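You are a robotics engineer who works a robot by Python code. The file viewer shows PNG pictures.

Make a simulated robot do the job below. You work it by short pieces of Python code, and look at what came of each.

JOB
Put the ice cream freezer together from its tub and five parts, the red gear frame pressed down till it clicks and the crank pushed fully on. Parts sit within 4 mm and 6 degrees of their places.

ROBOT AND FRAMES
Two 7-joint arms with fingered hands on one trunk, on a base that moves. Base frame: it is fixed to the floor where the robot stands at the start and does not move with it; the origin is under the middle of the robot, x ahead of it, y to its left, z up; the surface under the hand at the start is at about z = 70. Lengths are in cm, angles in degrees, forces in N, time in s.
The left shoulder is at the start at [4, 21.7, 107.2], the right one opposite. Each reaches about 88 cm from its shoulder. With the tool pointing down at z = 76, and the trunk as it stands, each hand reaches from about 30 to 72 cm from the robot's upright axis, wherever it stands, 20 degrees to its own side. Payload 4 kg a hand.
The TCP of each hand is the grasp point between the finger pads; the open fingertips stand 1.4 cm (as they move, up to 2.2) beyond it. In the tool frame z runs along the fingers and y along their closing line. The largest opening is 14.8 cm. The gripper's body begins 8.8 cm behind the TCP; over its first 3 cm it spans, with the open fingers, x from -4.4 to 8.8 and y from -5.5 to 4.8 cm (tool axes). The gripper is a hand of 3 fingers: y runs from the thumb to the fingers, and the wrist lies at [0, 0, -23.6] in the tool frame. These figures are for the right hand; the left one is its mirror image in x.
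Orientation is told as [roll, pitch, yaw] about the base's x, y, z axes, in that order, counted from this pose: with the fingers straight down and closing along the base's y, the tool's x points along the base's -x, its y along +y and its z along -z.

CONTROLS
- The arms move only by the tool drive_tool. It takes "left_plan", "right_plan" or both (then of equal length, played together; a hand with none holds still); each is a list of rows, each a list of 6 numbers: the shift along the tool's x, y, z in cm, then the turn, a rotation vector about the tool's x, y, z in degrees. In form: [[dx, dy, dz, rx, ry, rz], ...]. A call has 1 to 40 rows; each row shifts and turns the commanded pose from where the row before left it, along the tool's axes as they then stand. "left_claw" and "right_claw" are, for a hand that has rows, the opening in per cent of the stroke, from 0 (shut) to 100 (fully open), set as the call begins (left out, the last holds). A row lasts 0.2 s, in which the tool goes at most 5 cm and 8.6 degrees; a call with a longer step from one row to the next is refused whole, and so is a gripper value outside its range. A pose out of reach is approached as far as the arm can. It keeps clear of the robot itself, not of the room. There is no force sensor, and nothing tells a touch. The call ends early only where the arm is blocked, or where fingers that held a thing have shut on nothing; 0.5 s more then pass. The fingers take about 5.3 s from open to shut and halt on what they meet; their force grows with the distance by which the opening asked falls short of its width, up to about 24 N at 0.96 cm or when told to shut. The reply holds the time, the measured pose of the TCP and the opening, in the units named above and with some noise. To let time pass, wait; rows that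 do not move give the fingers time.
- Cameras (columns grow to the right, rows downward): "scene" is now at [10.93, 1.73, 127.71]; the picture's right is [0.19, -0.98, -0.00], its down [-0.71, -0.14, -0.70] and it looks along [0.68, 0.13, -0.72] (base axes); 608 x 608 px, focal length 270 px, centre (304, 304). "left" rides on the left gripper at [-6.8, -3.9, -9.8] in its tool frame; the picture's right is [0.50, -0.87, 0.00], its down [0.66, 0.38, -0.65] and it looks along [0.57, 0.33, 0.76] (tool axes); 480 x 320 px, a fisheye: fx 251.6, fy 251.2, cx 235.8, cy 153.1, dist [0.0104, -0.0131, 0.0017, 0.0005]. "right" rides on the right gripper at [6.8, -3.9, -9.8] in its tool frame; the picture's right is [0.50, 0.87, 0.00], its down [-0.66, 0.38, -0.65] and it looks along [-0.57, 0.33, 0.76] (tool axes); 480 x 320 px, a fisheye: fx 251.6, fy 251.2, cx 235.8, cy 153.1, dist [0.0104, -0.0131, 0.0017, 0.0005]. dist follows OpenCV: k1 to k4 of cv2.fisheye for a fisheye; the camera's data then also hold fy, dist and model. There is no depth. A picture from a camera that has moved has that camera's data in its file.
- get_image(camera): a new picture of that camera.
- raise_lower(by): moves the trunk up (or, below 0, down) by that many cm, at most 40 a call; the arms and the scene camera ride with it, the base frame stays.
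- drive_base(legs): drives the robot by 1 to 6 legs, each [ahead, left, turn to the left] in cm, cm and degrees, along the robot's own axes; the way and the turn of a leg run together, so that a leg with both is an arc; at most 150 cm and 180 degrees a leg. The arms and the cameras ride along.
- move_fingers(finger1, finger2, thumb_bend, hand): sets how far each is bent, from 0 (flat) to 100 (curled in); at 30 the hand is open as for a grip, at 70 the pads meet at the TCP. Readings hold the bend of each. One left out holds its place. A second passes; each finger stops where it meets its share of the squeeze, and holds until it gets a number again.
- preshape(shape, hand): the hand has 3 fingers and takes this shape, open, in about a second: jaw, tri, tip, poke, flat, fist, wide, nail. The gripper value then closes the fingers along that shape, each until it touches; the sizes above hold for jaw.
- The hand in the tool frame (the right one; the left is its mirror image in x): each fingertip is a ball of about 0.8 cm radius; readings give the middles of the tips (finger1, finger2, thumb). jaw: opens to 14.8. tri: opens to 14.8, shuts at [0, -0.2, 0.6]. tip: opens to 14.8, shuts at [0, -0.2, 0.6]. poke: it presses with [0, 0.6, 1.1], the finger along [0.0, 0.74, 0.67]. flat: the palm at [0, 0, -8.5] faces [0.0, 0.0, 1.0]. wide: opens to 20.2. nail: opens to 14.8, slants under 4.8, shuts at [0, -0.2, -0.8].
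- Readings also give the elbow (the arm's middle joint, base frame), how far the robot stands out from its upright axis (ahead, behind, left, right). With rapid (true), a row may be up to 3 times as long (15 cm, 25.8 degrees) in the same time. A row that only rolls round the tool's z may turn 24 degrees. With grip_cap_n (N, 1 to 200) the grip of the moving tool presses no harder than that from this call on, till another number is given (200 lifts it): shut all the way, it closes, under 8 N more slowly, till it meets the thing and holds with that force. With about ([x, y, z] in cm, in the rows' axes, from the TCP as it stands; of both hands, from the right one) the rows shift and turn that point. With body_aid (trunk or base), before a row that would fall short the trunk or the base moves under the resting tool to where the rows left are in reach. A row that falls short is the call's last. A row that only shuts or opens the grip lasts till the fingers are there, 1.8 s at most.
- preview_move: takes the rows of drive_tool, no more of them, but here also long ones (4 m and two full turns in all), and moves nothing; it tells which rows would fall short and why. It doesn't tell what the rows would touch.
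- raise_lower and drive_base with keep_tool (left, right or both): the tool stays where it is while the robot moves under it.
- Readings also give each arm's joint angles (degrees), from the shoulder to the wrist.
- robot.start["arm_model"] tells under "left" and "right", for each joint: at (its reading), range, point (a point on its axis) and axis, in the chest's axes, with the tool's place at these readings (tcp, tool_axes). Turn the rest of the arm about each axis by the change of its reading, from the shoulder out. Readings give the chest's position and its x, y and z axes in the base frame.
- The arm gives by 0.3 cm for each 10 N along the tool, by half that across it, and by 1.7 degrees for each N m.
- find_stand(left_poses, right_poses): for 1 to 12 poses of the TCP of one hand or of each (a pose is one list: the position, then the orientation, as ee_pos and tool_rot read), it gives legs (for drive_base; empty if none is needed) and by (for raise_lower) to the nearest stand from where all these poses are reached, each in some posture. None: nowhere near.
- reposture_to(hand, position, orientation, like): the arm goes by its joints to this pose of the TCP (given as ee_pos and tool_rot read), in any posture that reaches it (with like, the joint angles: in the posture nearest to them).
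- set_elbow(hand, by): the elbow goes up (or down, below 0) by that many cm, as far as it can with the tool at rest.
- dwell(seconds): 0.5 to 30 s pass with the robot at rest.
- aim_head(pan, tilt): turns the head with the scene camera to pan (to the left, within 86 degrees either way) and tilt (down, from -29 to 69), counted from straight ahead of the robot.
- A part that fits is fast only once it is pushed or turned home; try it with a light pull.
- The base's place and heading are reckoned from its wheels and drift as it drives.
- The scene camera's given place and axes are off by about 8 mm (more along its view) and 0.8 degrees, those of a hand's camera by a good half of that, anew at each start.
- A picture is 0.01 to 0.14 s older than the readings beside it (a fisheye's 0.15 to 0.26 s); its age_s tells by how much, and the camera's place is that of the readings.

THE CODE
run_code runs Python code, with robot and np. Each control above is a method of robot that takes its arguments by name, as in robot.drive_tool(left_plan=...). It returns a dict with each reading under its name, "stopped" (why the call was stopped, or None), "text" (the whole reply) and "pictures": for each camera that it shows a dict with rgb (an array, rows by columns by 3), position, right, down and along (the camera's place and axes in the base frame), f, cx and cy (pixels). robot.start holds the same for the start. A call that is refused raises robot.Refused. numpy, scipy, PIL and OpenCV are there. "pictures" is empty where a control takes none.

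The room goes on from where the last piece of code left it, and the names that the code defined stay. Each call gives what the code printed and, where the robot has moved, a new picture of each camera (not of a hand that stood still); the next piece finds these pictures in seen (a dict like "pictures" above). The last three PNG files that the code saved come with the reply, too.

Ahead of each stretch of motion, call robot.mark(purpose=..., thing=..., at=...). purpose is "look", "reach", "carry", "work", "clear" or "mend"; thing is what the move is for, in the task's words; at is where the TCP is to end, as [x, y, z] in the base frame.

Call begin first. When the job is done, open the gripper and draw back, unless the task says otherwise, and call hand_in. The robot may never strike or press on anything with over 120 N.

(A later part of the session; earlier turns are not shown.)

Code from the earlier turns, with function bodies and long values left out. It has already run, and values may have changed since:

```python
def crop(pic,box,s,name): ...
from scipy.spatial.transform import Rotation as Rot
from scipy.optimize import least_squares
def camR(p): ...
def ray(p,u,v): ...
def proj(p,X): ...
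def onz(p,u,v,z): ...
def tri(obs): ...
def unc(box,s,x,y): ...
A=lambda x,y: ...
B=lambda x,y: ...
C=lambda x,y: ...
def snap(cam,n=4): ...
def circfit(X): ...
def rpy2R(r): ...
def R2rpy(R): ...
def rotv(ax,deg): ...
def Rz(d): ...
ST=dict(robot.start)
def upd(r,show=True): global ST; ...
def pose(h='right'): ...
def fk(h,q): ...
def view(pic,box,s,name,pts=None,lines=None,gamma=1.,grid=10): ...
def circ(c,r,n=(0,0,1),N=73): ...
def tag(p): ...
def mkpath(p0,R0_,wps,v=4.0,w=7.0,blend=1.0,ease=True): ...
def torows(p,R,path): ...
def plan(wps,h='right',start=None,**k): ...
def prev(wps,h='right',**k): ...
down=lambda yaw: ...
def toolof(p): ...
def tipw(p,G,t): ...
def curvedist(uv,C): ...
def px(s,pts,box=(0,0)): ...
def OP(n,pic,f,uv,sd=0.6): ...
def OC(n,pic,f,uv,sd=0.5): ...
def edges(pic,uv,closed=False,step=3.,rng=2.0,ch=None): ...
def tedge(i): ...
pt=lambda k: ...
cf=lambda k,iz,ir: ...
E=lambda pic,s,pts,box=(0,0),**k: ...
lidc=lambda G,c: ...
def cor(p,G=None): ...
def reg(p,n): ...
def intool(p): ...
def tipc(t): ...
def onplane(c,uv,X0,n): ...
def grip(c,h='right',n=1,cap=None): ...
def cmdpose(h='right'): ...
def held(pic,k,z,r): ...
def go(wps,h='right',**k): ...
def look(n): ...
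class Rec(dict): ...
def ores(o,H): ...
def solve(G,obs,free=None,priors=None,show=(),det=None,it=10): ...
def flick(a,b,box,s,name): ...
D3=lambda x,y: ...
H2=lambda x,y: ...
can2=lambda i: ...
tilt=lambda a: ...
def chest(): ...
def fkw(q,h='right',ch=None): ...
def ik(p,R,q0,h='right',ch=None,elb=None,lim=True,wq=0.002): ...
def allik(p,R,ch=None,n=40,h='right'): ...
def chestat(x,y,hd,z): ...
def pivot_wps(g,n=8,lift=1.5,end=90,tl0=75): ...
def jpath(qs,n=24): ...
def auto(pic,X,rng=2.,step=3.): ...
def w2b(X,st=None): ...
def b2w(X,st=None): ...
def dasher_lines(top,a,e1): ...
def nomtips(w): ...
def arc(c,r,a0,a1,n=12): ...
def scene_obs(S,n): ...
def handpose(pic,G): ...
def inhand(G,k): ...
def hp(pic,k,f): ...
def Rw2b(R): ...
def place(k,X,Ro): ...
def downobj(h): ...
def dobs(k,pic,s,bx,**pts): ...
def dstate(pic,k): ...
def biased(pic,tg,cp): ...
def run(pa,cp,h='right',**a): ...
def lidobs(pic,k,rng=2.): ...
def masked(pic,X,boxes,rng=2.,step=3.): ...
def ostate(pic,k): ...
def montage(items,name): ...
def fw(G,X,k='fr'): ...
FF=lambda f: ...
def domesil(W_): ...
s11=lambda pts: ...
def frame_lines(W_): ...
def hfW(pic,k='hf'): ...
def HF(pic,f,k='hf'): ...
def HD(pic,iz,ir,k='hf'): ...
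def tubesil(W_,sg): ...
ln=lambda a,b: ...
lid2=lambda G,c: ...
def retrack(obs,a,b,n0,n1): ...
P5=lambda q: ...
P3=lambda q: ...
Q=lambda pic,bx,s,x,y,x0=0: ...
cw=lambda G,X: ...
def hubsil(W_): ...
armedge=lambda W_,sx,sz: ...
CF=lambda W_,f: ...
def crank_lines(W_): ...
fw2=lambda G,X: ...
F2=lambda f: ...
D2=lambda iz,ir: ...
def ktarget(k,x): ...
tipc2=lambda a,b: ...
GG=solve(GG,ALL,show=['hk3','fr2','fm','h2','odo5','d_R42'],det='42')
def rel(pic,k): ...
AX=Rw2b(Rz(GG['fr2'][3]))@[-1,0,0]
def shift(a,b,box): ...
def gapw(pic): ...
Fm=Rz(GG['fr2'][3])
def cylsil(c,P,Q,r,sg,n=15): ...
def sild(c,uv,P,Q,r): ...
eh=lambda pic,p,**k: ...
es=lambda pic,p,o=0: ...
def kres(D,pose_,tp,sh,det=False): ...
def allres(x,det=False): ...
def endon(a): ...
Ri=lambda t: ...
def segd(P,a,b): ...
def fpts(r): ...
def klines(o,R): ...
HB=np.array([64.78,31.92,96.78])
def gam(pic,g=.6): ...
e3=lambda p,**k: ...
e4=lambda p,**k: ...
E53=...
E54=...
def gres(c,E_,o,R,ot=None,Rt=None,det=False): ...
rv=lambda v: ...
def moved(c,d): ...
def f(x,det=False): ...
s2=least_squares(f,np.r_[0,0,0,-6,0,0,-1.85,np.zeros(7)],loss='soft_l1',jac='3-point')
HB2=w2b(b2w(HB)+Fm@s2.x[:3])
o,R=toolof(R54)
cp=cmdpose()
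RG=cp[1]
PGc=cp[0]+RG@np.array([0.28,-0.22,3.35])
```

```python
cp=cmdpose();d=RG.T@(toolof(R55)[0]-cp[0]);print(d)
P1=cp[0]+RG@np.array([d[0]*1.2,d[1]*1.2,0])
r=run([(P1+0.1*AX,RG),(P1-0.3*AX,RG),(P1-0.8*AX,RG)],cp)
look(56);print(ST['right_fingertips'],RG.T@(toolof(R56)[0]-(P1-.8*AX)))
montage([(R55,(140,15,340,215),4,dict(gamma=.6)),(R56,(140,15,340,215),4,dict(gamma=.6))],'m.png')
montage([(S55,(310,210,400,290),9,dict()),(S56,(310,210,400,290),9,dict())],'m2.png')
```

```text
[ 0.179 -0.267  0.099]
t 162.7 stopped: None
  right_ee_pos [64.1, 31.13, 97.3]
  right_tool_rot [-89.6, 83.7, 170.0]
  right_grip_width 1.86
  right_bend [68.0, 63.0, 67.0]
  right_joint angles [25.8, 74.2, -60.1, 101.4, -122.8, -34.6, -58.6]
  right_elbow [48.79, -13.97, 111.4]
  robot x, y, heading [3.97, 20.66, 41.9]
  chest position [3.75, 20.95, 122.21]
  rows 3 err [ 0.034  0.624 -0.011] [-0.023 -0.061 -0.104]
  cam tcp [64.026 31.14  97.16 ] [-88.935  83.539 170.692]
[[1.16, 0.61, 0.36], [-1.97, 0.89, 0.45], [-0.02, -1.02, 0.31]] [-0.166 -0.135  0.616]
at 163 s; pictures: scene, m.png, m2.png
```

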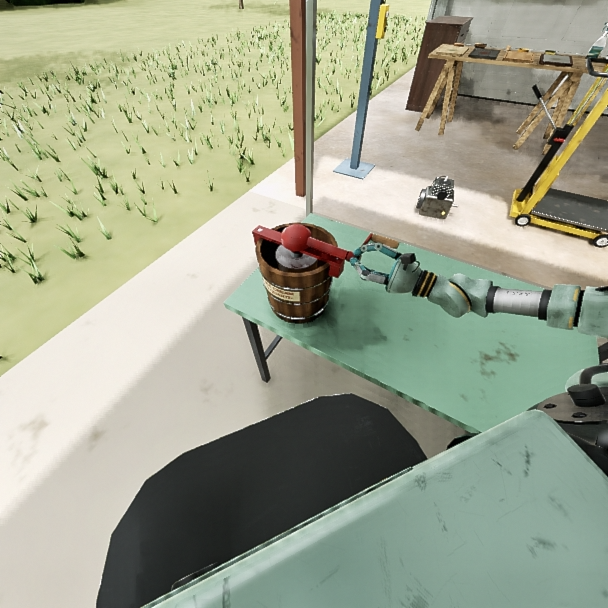

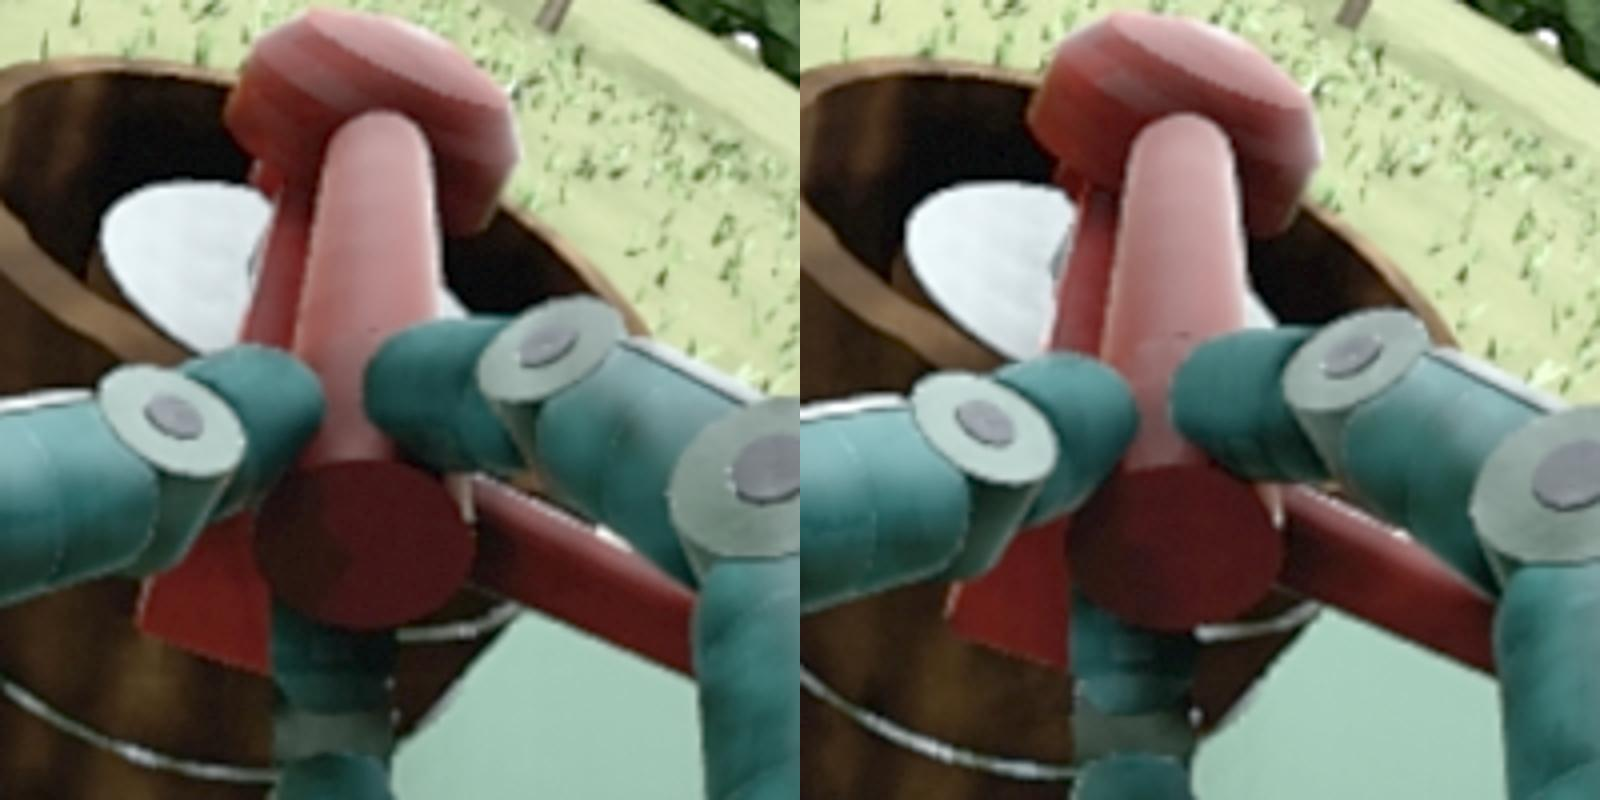

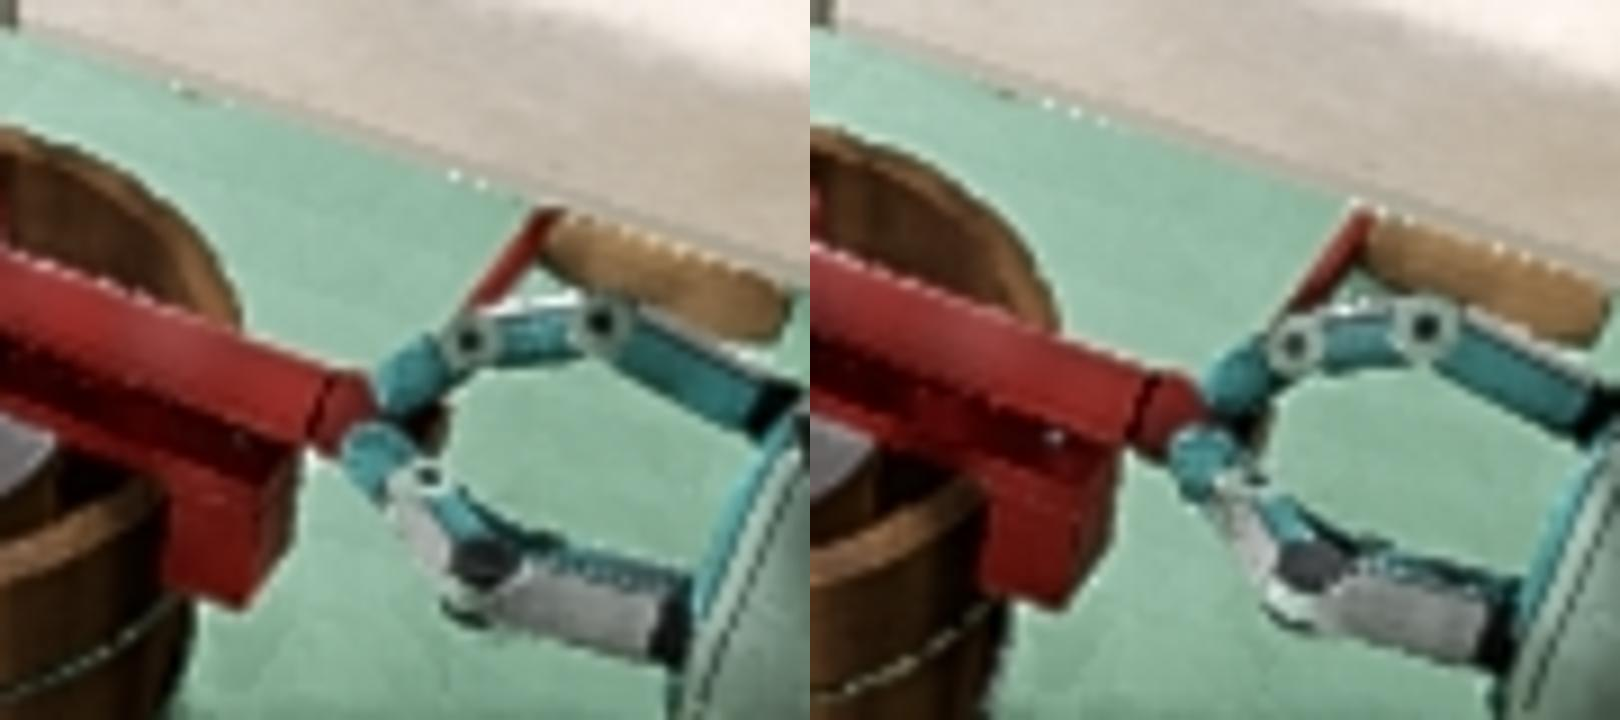

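```python
cp=cmdpose();ht=np.array([-0.4,0.6,0.6])
Hc=cp[0]+RG@ht+RG@np.array([-0.12,-0.13,0.25])
def at(H,R):return (H-R@ht,R)
Rr=lambda a:RG@Rz(-a)
print(Rr(10)[:,1],endon(16.4)[:,1])
sg=1 if Rr(10)[2,1]<RG[2,1] else -1
Rr=lambda a:RG@Rz(-a*sg)
r=run([at(Hc,Rr(-1.5)),at(Hc,Rr(-3.5)),at(Hc,Rr(-5.5))],cp)
look(57);print(ST['right_fingertips'],RG.T@(toolof(R57)[0]-at(Hc,Rr(-5.5))[0]))
montage([(R56,(140,15,340,215),4,dict(gamma=.6)),(R57,(140,15,340,215),4,dict(gamma=.6))],'m.png')
montage([(S56,(310,210,400,290),9,dict()),(S57,(310,210,400,290),9,dict())],'m2.png')
```

```text
[ 0.982 -0.178  0.063] [ 0.944 -0.173 -0.282]
t 163.7 stopped: None
  right_ee_pos [63.96, 30.88, 97.32]
  right_tool_rot [-91.3, 88.7, 168.2]
  right_grip_width 1.84
  right_bend [68.0, 63.0, 67.0]
  right_joint angles [25.0, 74.0, -59.2, 101.4, -123.2, -34.3, -63.7]
  right_elbow [49.09, -14.06, 111.43]
  robot x, y, heading [3.96, 20.63, 41.9]
  chest position [3.71, 20.75, 122.27]
  rows 3 err [0.057 0.045 0.187] [ 0.139  0.417 -0.206]
  cam tcp [63.991 31.023 97.231] [-92.421  88.684 166.983]
[[1.2, 0.75, 0.28], [-2.07, 0.8, 0.53], [-0.02, -0.82, 0.24]] [0.104 0.041 0.201]
at 164 s; pictures: scene, right, m.png, m2.png
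```

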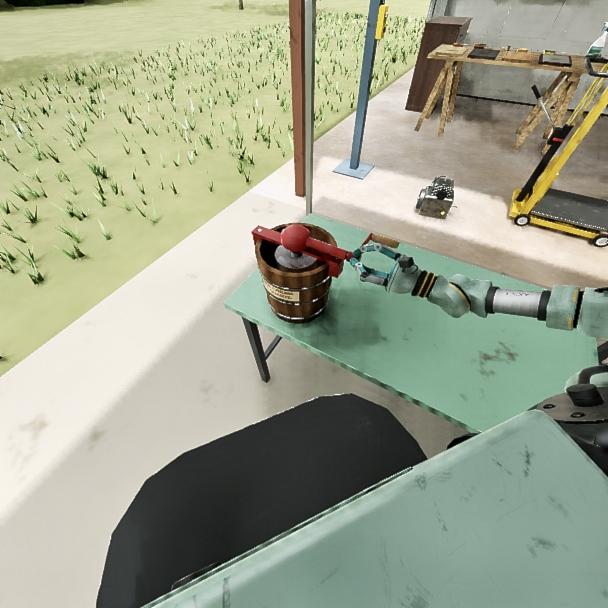

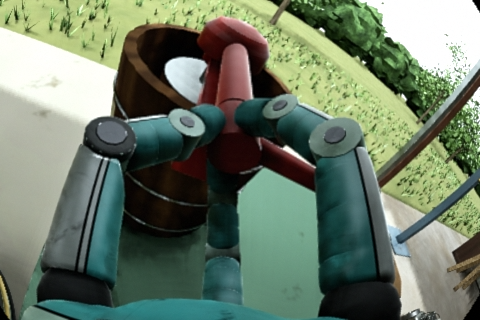

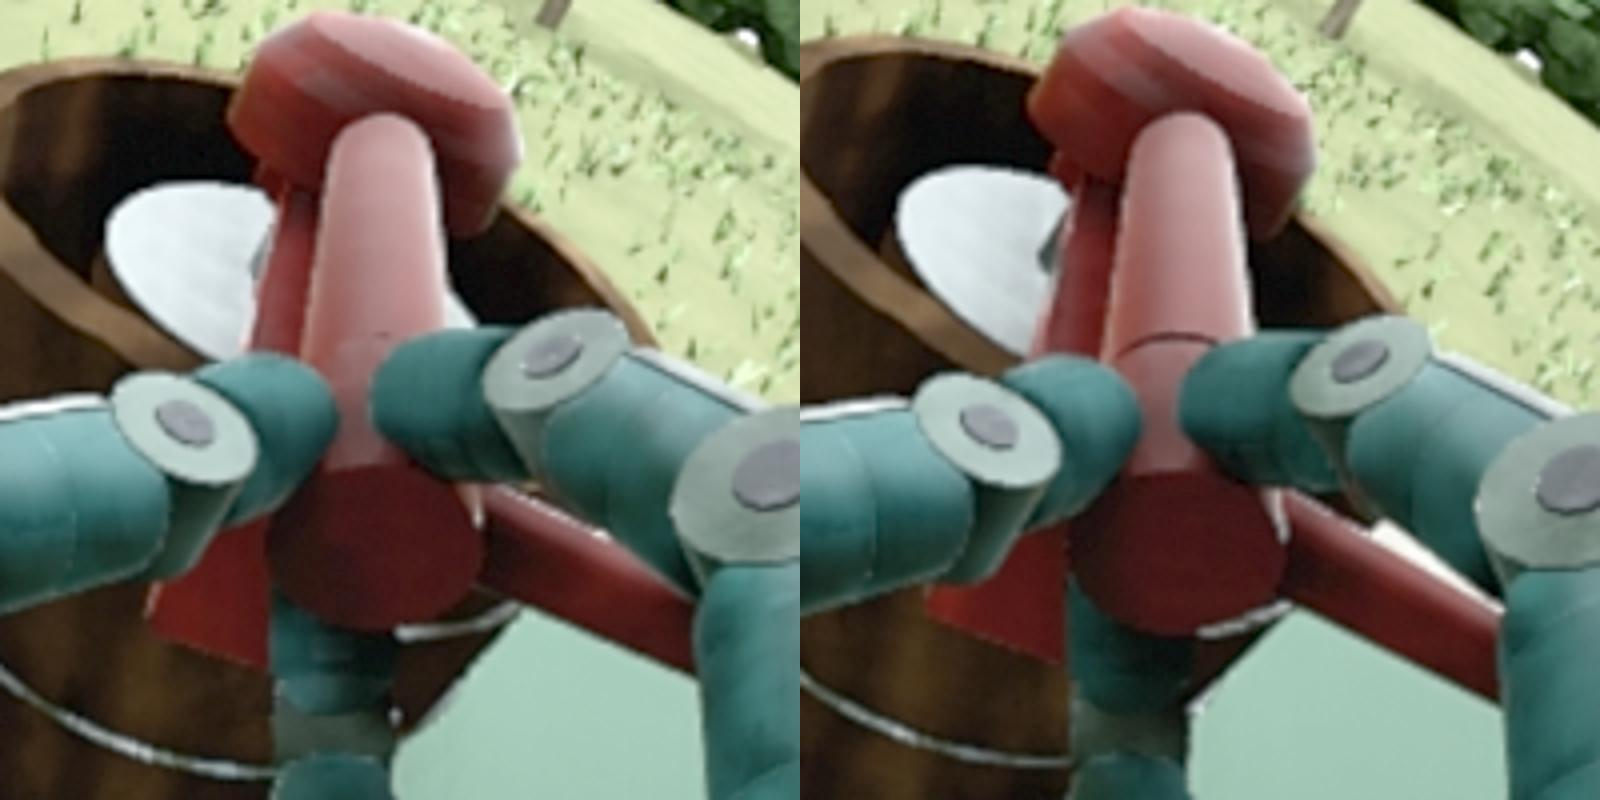

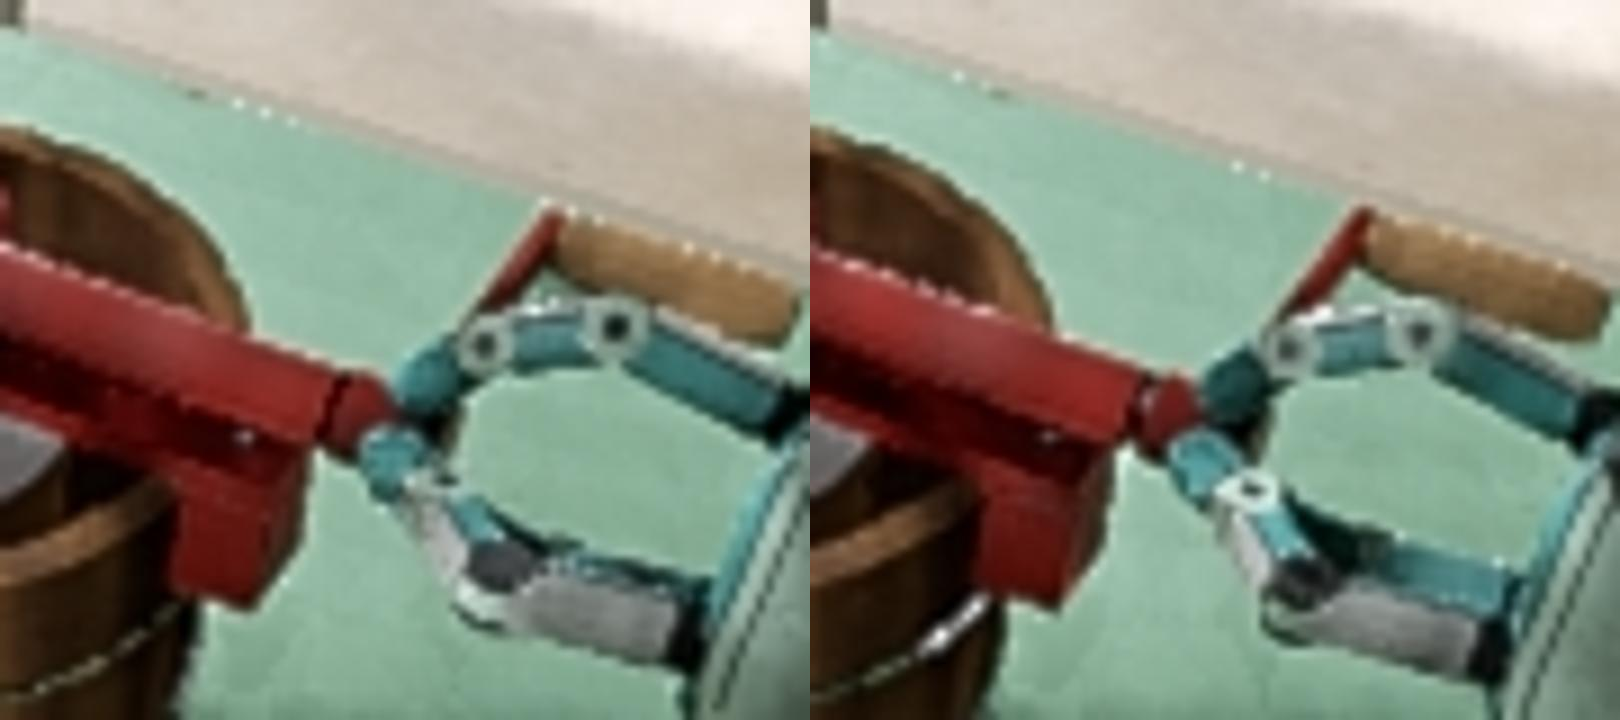

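```python
r=upd(robot.move_fingers(finger1=75,finger2=70,thumb_bend=68,hand='right'));print(r['text'][:600])
look(58);print(ST['right_fingertips']);cp=cmdpose();print(cp[1].T@(toolof(R58)[0]-cp[0]))
montage([(R57,(140,15,340,215),4,dict(gamma=.6)),(R58,(140,15,340,215),4,dict(gamma=.6))],'m.png')
montage([(S57,(310,210,400,290),9,dict()),(S58,(310,210,400,290),9,dict())],'m2.png')
```

```text
t 164.6 stopped: None
  right_ee_pos [64.01, 30.59, 97.14]
  right_tool_rot [-85.1, 88.7, 174.2]
  right_grip_width 0.77
  right_bend [66.0, 61.0, 69.0]
  right_joint angles [24.8, 74.3, -59.2, 101.4, -123.1, -34.5, -63.6]
  right_elbow [49.0, -14.06, 111.47]
  robot x, y, heading [3.96, 20.64, 41.9]
  chest position [3.76, 20.78, 122.17]
t: 164.6
left_ee_pos: [5.64, 84.37, 121.51]
left_tool_rot: [0.1, 0.2, 41.8]
left_grip_width: 14.77
left_shape: jaw
left_bend: [30.0, 30.0, 30.0]
left_fingertips: [[-7.06, 4.13, 0.54], [7.11, 4.02, 0.62], [0.03, -8.17, 0.49]]
left_joint angles: [114.0, -7.0, 80.9, 84.1, -66.0, -130.2, 55.3]
left_elbow: [17.97, 60.54, 137.56]
right_ee_pos: [64.01, 30.59, 97.14]
right_tool_rot: [-85.1, 88.7, 174.2]
right_grip_width: 0.77
right_shape: fingers
right_bend: [66.0, 61.0, 69.0]
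right_fingertips: [[1.29, 0.58, 0.71], [-1.96, 0.79, 1.03], [0.03, -1.2, 0.68]]
right_joint angles: [24.8, 74.3, -59.2, 101.4,
  cam tcp [64.154 30.619 97.154] [-82.748  88.691 176.677]
[[1.29, 0.58, 0.71], [-1.96, 0.79, 1.03], [0.03, -1.2, 0.68]]
[ 0.043  0.203 -0.095]
at 165 s; pictures: scene, right, m.png, m2.png
```

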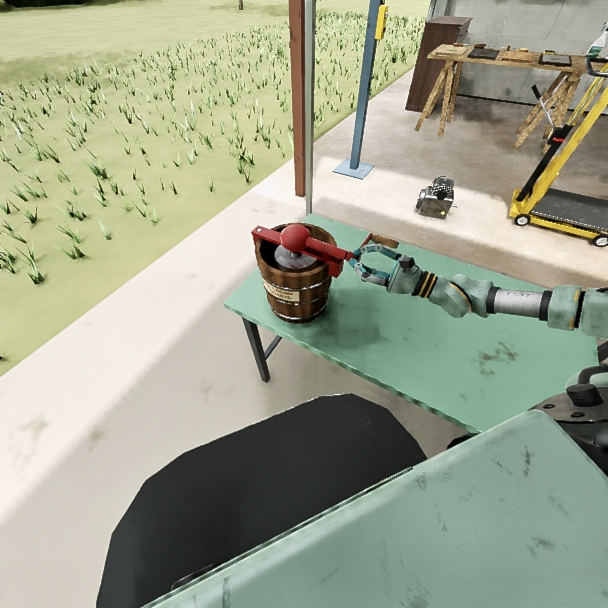

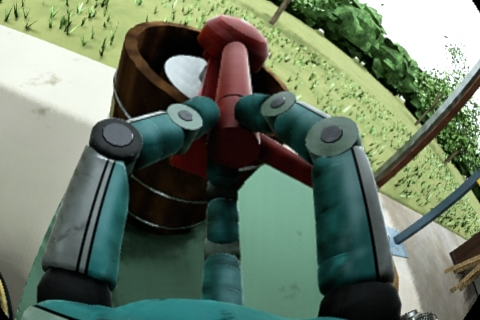

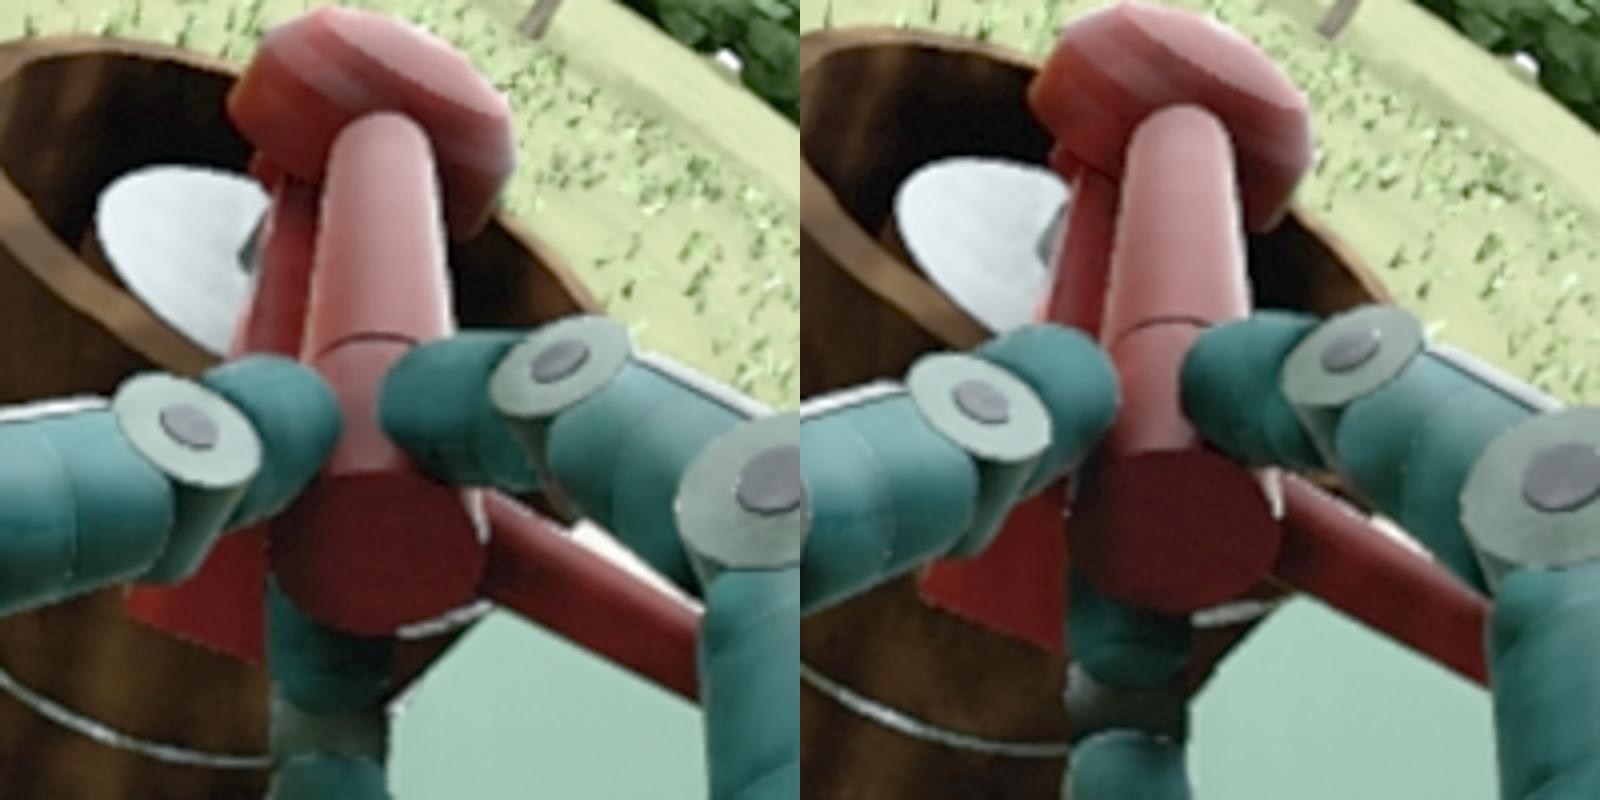

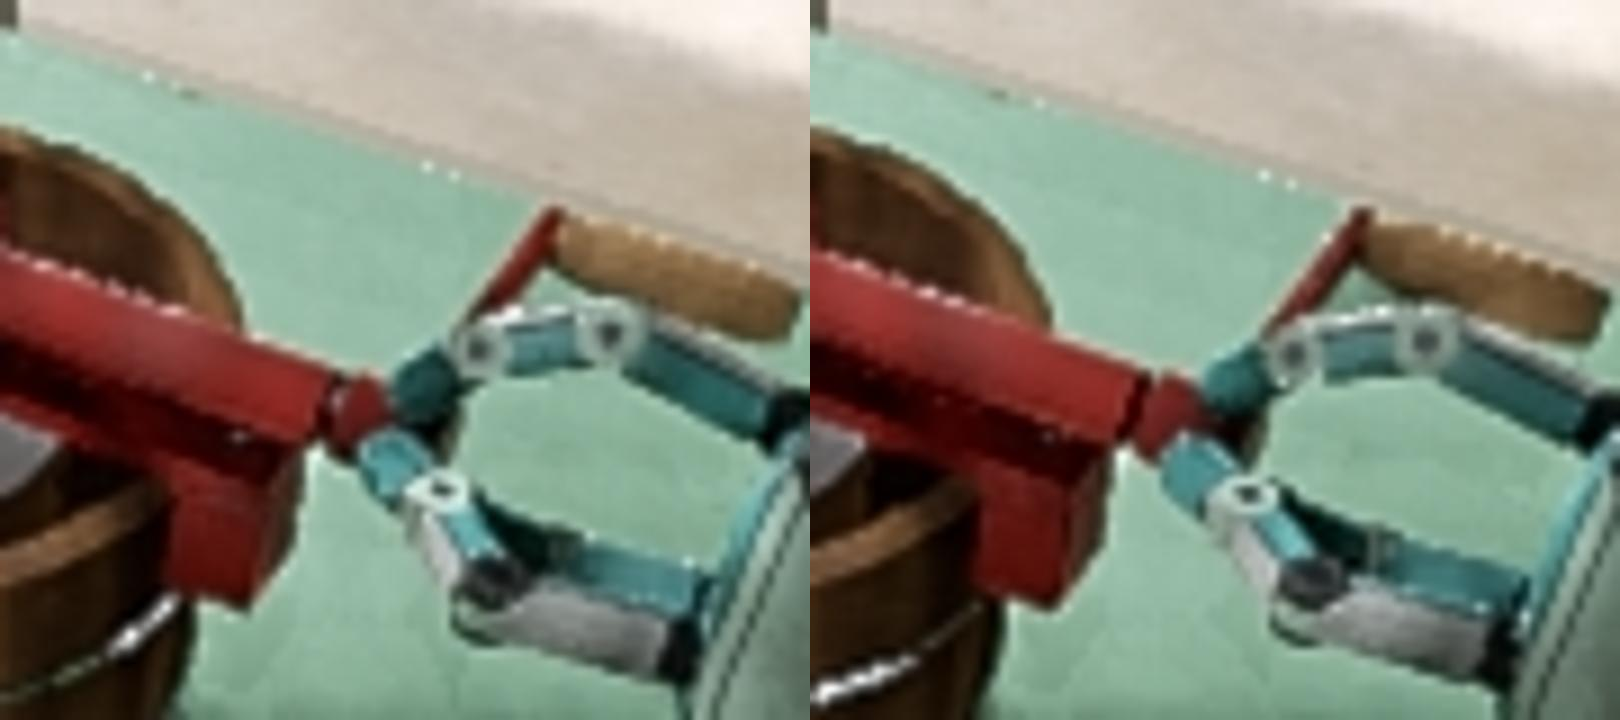

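```python
ht=np.array([-0.35,0.45,0.9])
cp=cmdpose();Hc=cp[0]+cp[1]@ht+cp[1]@np.array([0.03,0.22,0])
tg=at(Hc-1.1*AX,Rr(-9.5))
r=run([at(Hc-0.1*AX,Rr(-8)),at(Hc-.3*AX,Rr(-9.5)),at(Hc-.7*AX,Rr(-9.5)),tg],cp)
look(59);print(ST['right_fingertips']);print(tg[1].T@(toolof(R59)[0]-tg[0]))
montage([(R58,(140,15,340,215),4,dict(gamma=.6)),(R59,(140,15,340,215),4,dict(gamma=.6))],'m.png')
montage([(S58,(310,210,400,290),9,dict()),(S59,(310,210,400,290),9,dict())],'m2.png')
```

```text
t 165.9 stopped: None
  right_ee_pos [63.95, 29.87, 97.21]
  right_tool_rot [92.5, 87.1, -7.4]
  right_grip_width 0.62
  right_bend [67.0, 60.0, 68.0]
  right_joint angles [23.9, 75.3, -59.0, 101.1, -124.1, -36.7, -65.6]
  right_elbow [48.82, -14.64, 112.13]
  robot x, y, heading [3.96, 20.65, 41.9]
  chest position [3.81, 20.85, 122.09]
  rows 4 err [-0.015  0.237  0.101] [0.198 0.207 0.397]
  cam tcp [63.933 29.985 97.277] [92.019 86.959 -7.903]
[[1.28, 0.47, 0.61], [-2.21, 0.82, 1.0], [-0.02, -1.29, 0.71]]
[ 0.173 -0.086  0.341]
at 166 s; pictures: scene, right, m.png, m2.png
```

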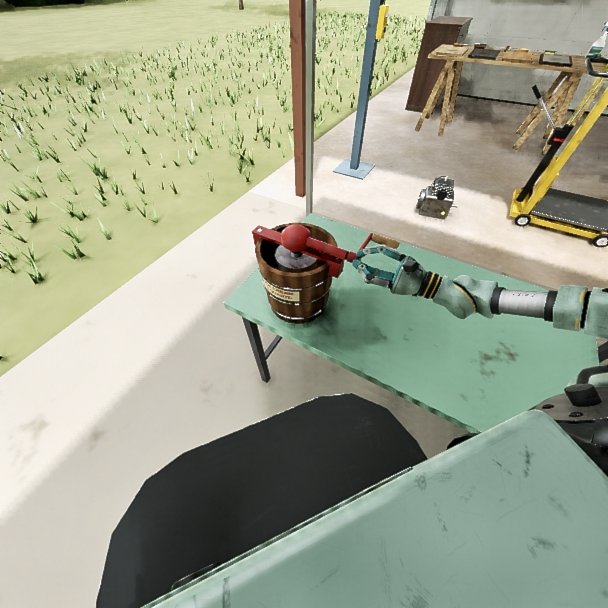

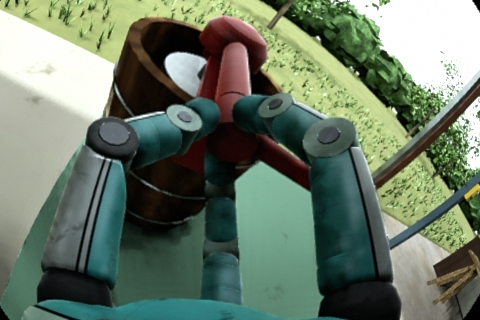

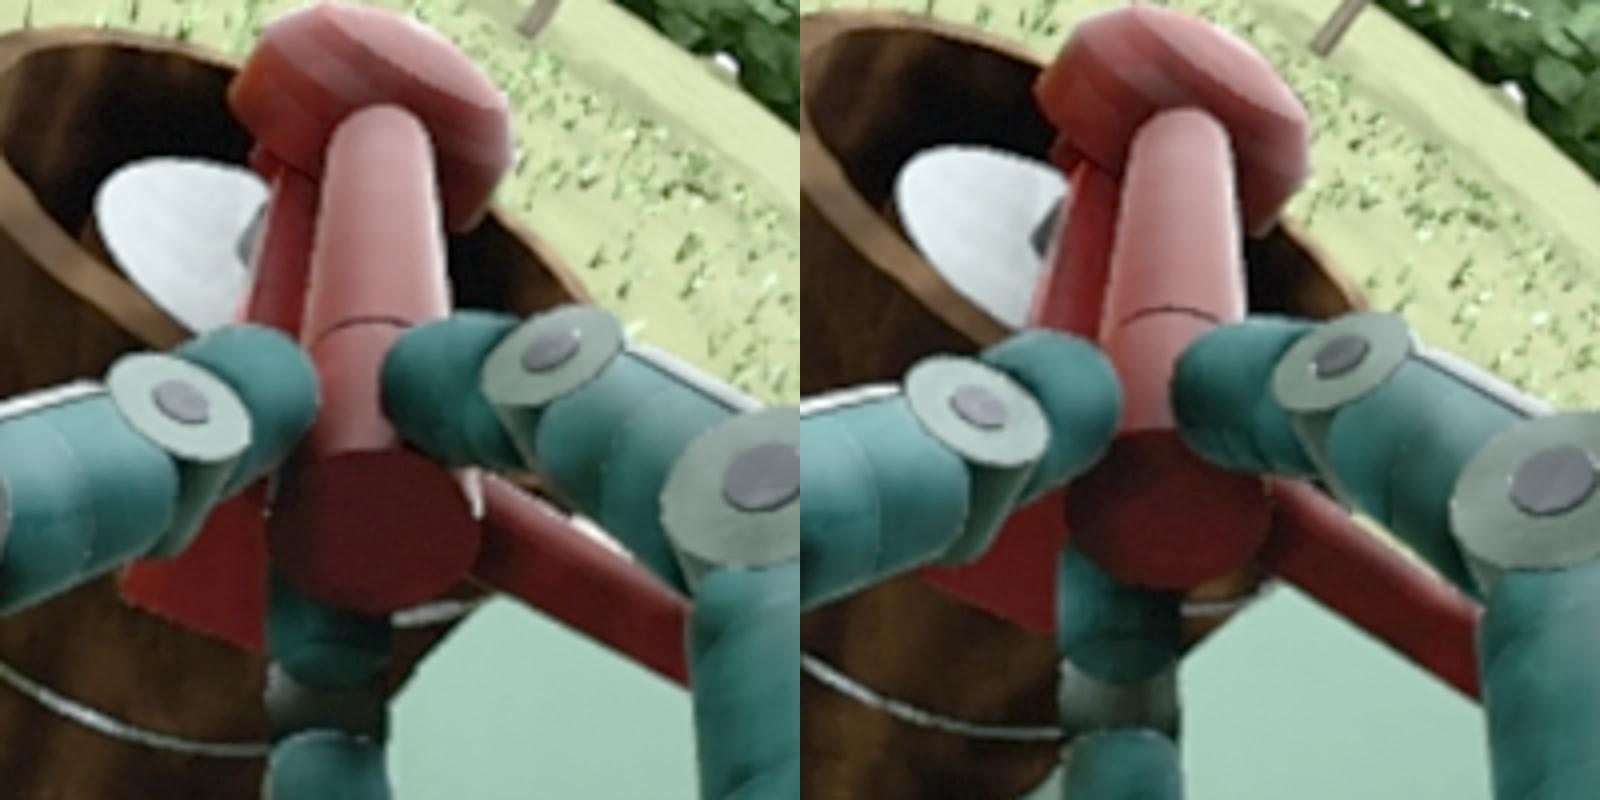

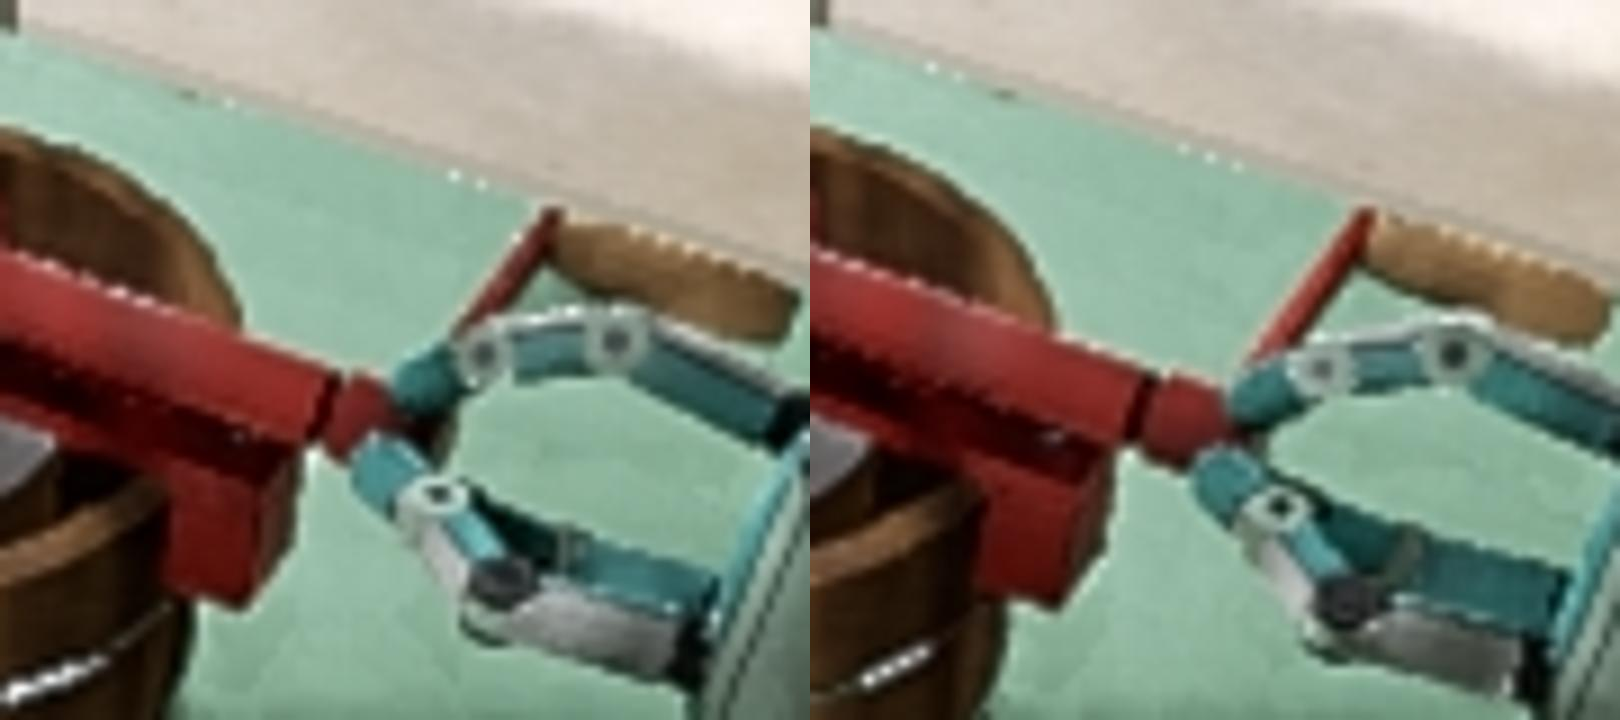

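```python
def toolcam(pic):
    c=cor(pic);o,R=handpose(pic,GG);q=dict(c)
    q.update(position=R.T@(c['position']-o),right=R.T@c['right'],down=R.T@c['down'],along=R.T@c['along']);return q
TC=toolcam(R55)
def backfit(uv):
    f=lambda x:curvedist(uv,proj(TC,circ(x-[0,0,1.35],1.31)))
    s=least_squares(f,np.array([-.3,.4,.6]));return s.x,np.abs(s.fun).max()
u55=px(6,[(440,715),(500,693),(560,690),(640,710),(712,810),(680,890),(560,943),(470,925),(410,875),(384,800)],(140,15))
u58=px(4,[(x-800,y) for x,y in [(1125,457),(1160,450),(1195,451),(1280,530),(1255,585),(1190,612),(1120,598),(1070,530)]],(140,15))
u59=px(4,[(x-800,y) for x,y in [(1120,436),(1150,430),(1175,430),(1272,510),(1245,565),(1185,590),(1110,575),(1066,505)]],(140,15))
for n,u in ((55,u55),(58,u58),(59,u59)):
    x,e=backfit(u);o,R=toolof(globals()['R%d'%n]);print(n,x,e,'base',o+R@x,'rel PGc',RG.T@(o+R@x-PGc))
```

```text
55 [-0.197  0.422  0.59 ] 0.6186889421284285 base [64.774 31.891 97.027] rel PGc [0.009 0.153 0.737]
58 [-0.321  0.622  1.073] 0.3197872414809986 base [64.954 31.56  96.816] rel PGc [-0.175  0.412  0.444]
59 [-0.343  0.533  1.455] 0.3975238163024956 base [64.726 31.324 96.966] rel PGc [-0.046  0.214  0.171]
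at 166 s; pictures: none, as the robot has not moved
```

```python
ht=np.array([0,0,0.5]);Hc=PGc+RG@np.array([-0.1,0.17,0.35])
cp=cmdpose();tg=at(Hc,Rr(-12))
r=run([(cp[0]+0.3*AX,cp[1]),(cp[0]+0.35*AX,cp[1]),((cp[0]+tg[0])/2,Rr(-10.5)),tg],cp,right_claw=28)
r=upd(robot.move_fingers(finger1=76,finger2=76,thumb_bend=66,hand='right'))
look(60);print(ST['right_fingertips']);print(tg[1].T@(toolof(R60)[0]-tg[0]))
montage([(R59,(140,15,340,215),4,dict(gamma=.6)),(R60,(140,15,340,215),4,dict(gamma=.6))],'m.png')
montage([(S59,(310,210,400,290),9,dict()),(S60,(310,210,400,290),9,dict())],'m2.png')
```

```text
t 167.2 stopped: None
  right_ee_pos [64.62, 30.9, 97.07]
  right_tool_rot [90.2, 84.5, -10.2]
  right_grip_width 4.24
  right_bend [59.0, 58.0, 58.0]
  right_joint angles [25.3, 73.2, -59.0, 99.5, -125.9, -34.8, -67.5]
  right_elbow [48.83, -13.87, 110.93]
  robot x, y, heading [3.96, 20.64, 41.9]
  chest position [3.72, 20.71, 122.19]
  rows 4 err [ 0.    -0.117  0.153] [ 0.075  0.124 -0.105]
t 168.4 stopped: None
  right_ee_pos [64.6, 30.91, 97.02]
  right_tool_rot [91.3, 84.4, -9.0]
  right_grip_width 1.31
  right_bend [65.0, 62.0, 66.0]
  right_joint angles [25.2, 73.2, -58.9, 99.4, -125.8, -35.0, -67.6]
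  right_elbow [48.97, -13.64, 111.13]
  robot x, y, heading [3.96, 20.64, 41.9]
  chest position [3.75, 20.71, 122.19]
  cam tcp [64.567 30.994 96.899] [91.184 84.488 -9.049]
[[1.48, 0.8, 0.58], [-1.9, 0.99, 0.74], [0.0, -1.63, 0.64]]
[-0.013 -0.049 -0.032]
at 168 s; pictures: scene, right, m.png, m2.png
```

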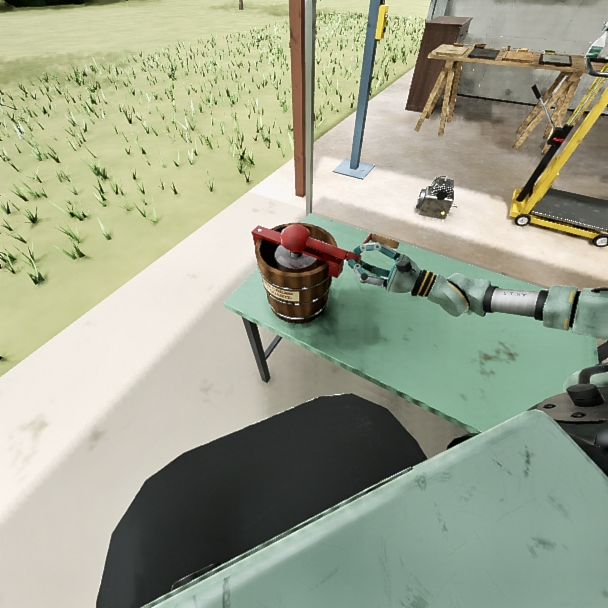

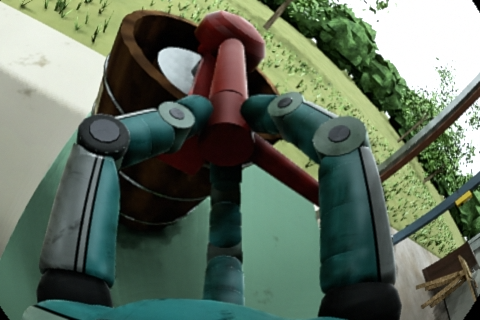

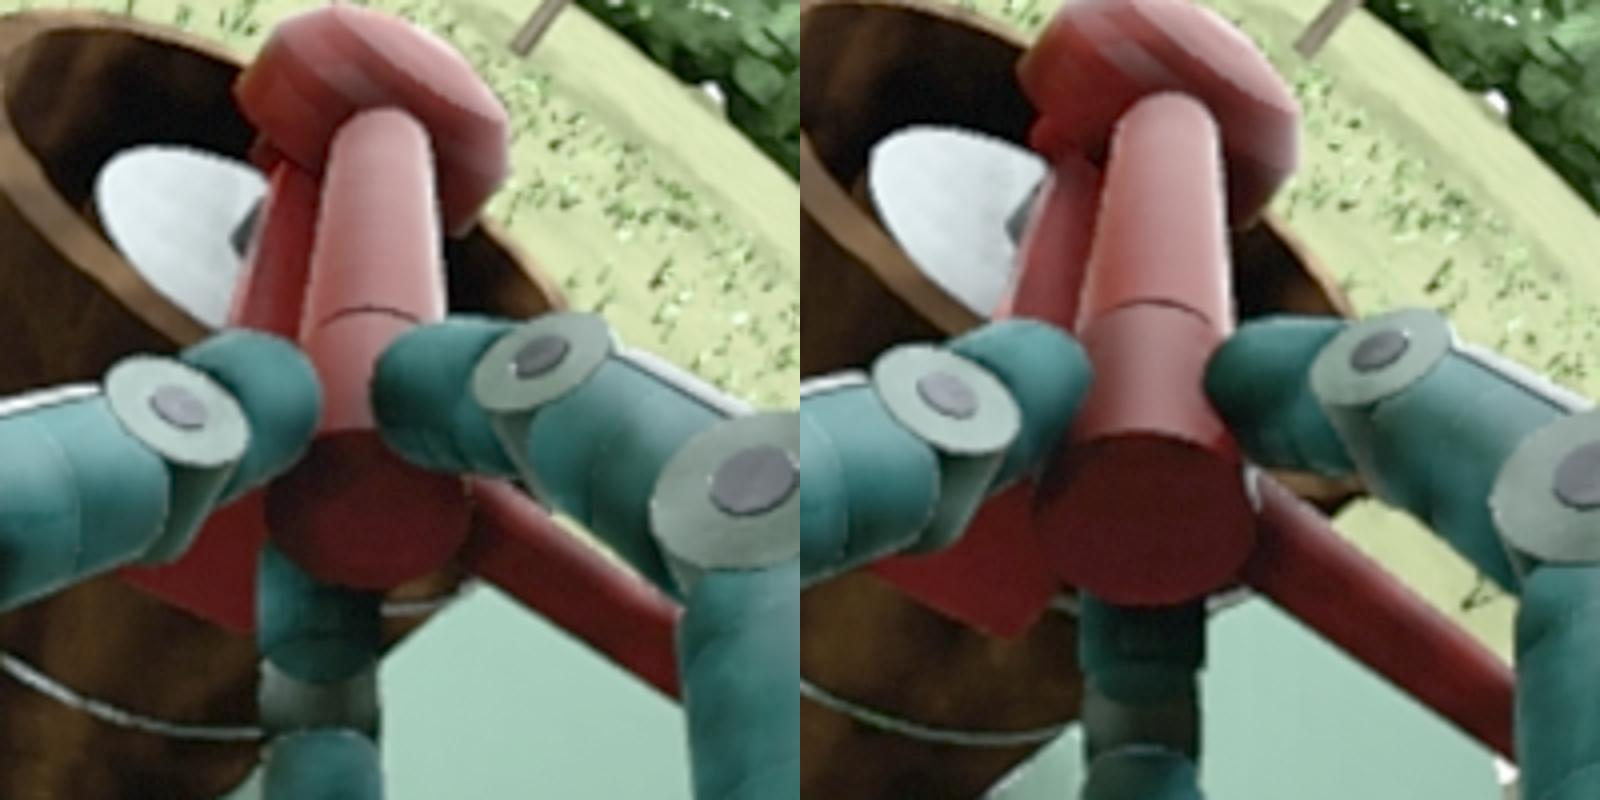

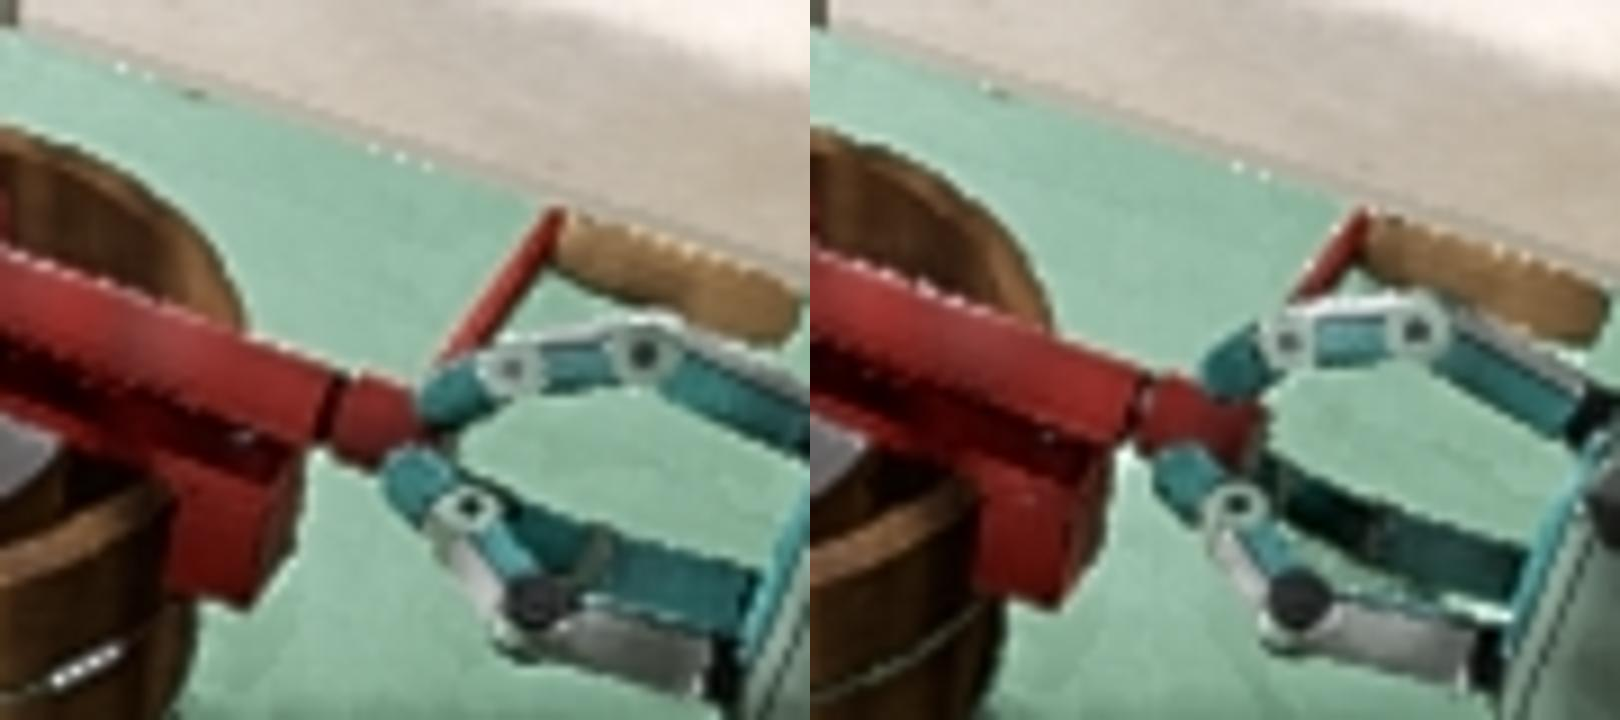

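```python
cp=cmdpose();tg=at(Hc,Rr(-19))
r=run([at(Hc,Rr(-15.5)),tg],cp)
look(61);print(ST['right_fingertips']);print(tg[1].T@(toolof(R61)[0]-tg[0]))
HBOX=(372,228,402,242)
print(shift(S60,S61,(385,232,402,250)))
montage([(R60,(140,15,340,215),4,dict(gamma=.6)),(R61,(140,15,340,215),4,dict(gamma=.6))],'m.png')
montage([(S60,(315,210,405,290),9,dict()),(S61,(315,210,405,290),9,dict())],'m2.png')
```

```text
t 169.3 stopped: None
  right_ee_pos [64.57, 30.93, 97.06]
  right_tool_rot [90.3, 77.5, -10.1]
  right_grip_width 1.34
  right_bend [66.0, 62.0, 66.0]
  right_joint angles [24.2, 73.1, -57.6, 99.6, -126.5, -34.4, -74.4]
  right_elbow [49.06, -13.62, 111.09]
  robot x, y, heading [3.95, 20.64, 41.9]
  chest position [3.72, 20.72, 122.19]
  rows 2 err [-0.05  -0.087  0.143] [ 0.12   0.116 -0.099]
  cam tcp [64.563 31.018 96.824] [ 90.085  77.434 -10.317]
[[1.44, 0.93, 0.55], [-2.02, 0.98, 0.74], [0.0, -1.63, 0.64]]
[-0.079 -0.075 -0.009]
[0.009 0.   ]
at 169 s; pictures: scene, right, m.png, m2.png
```

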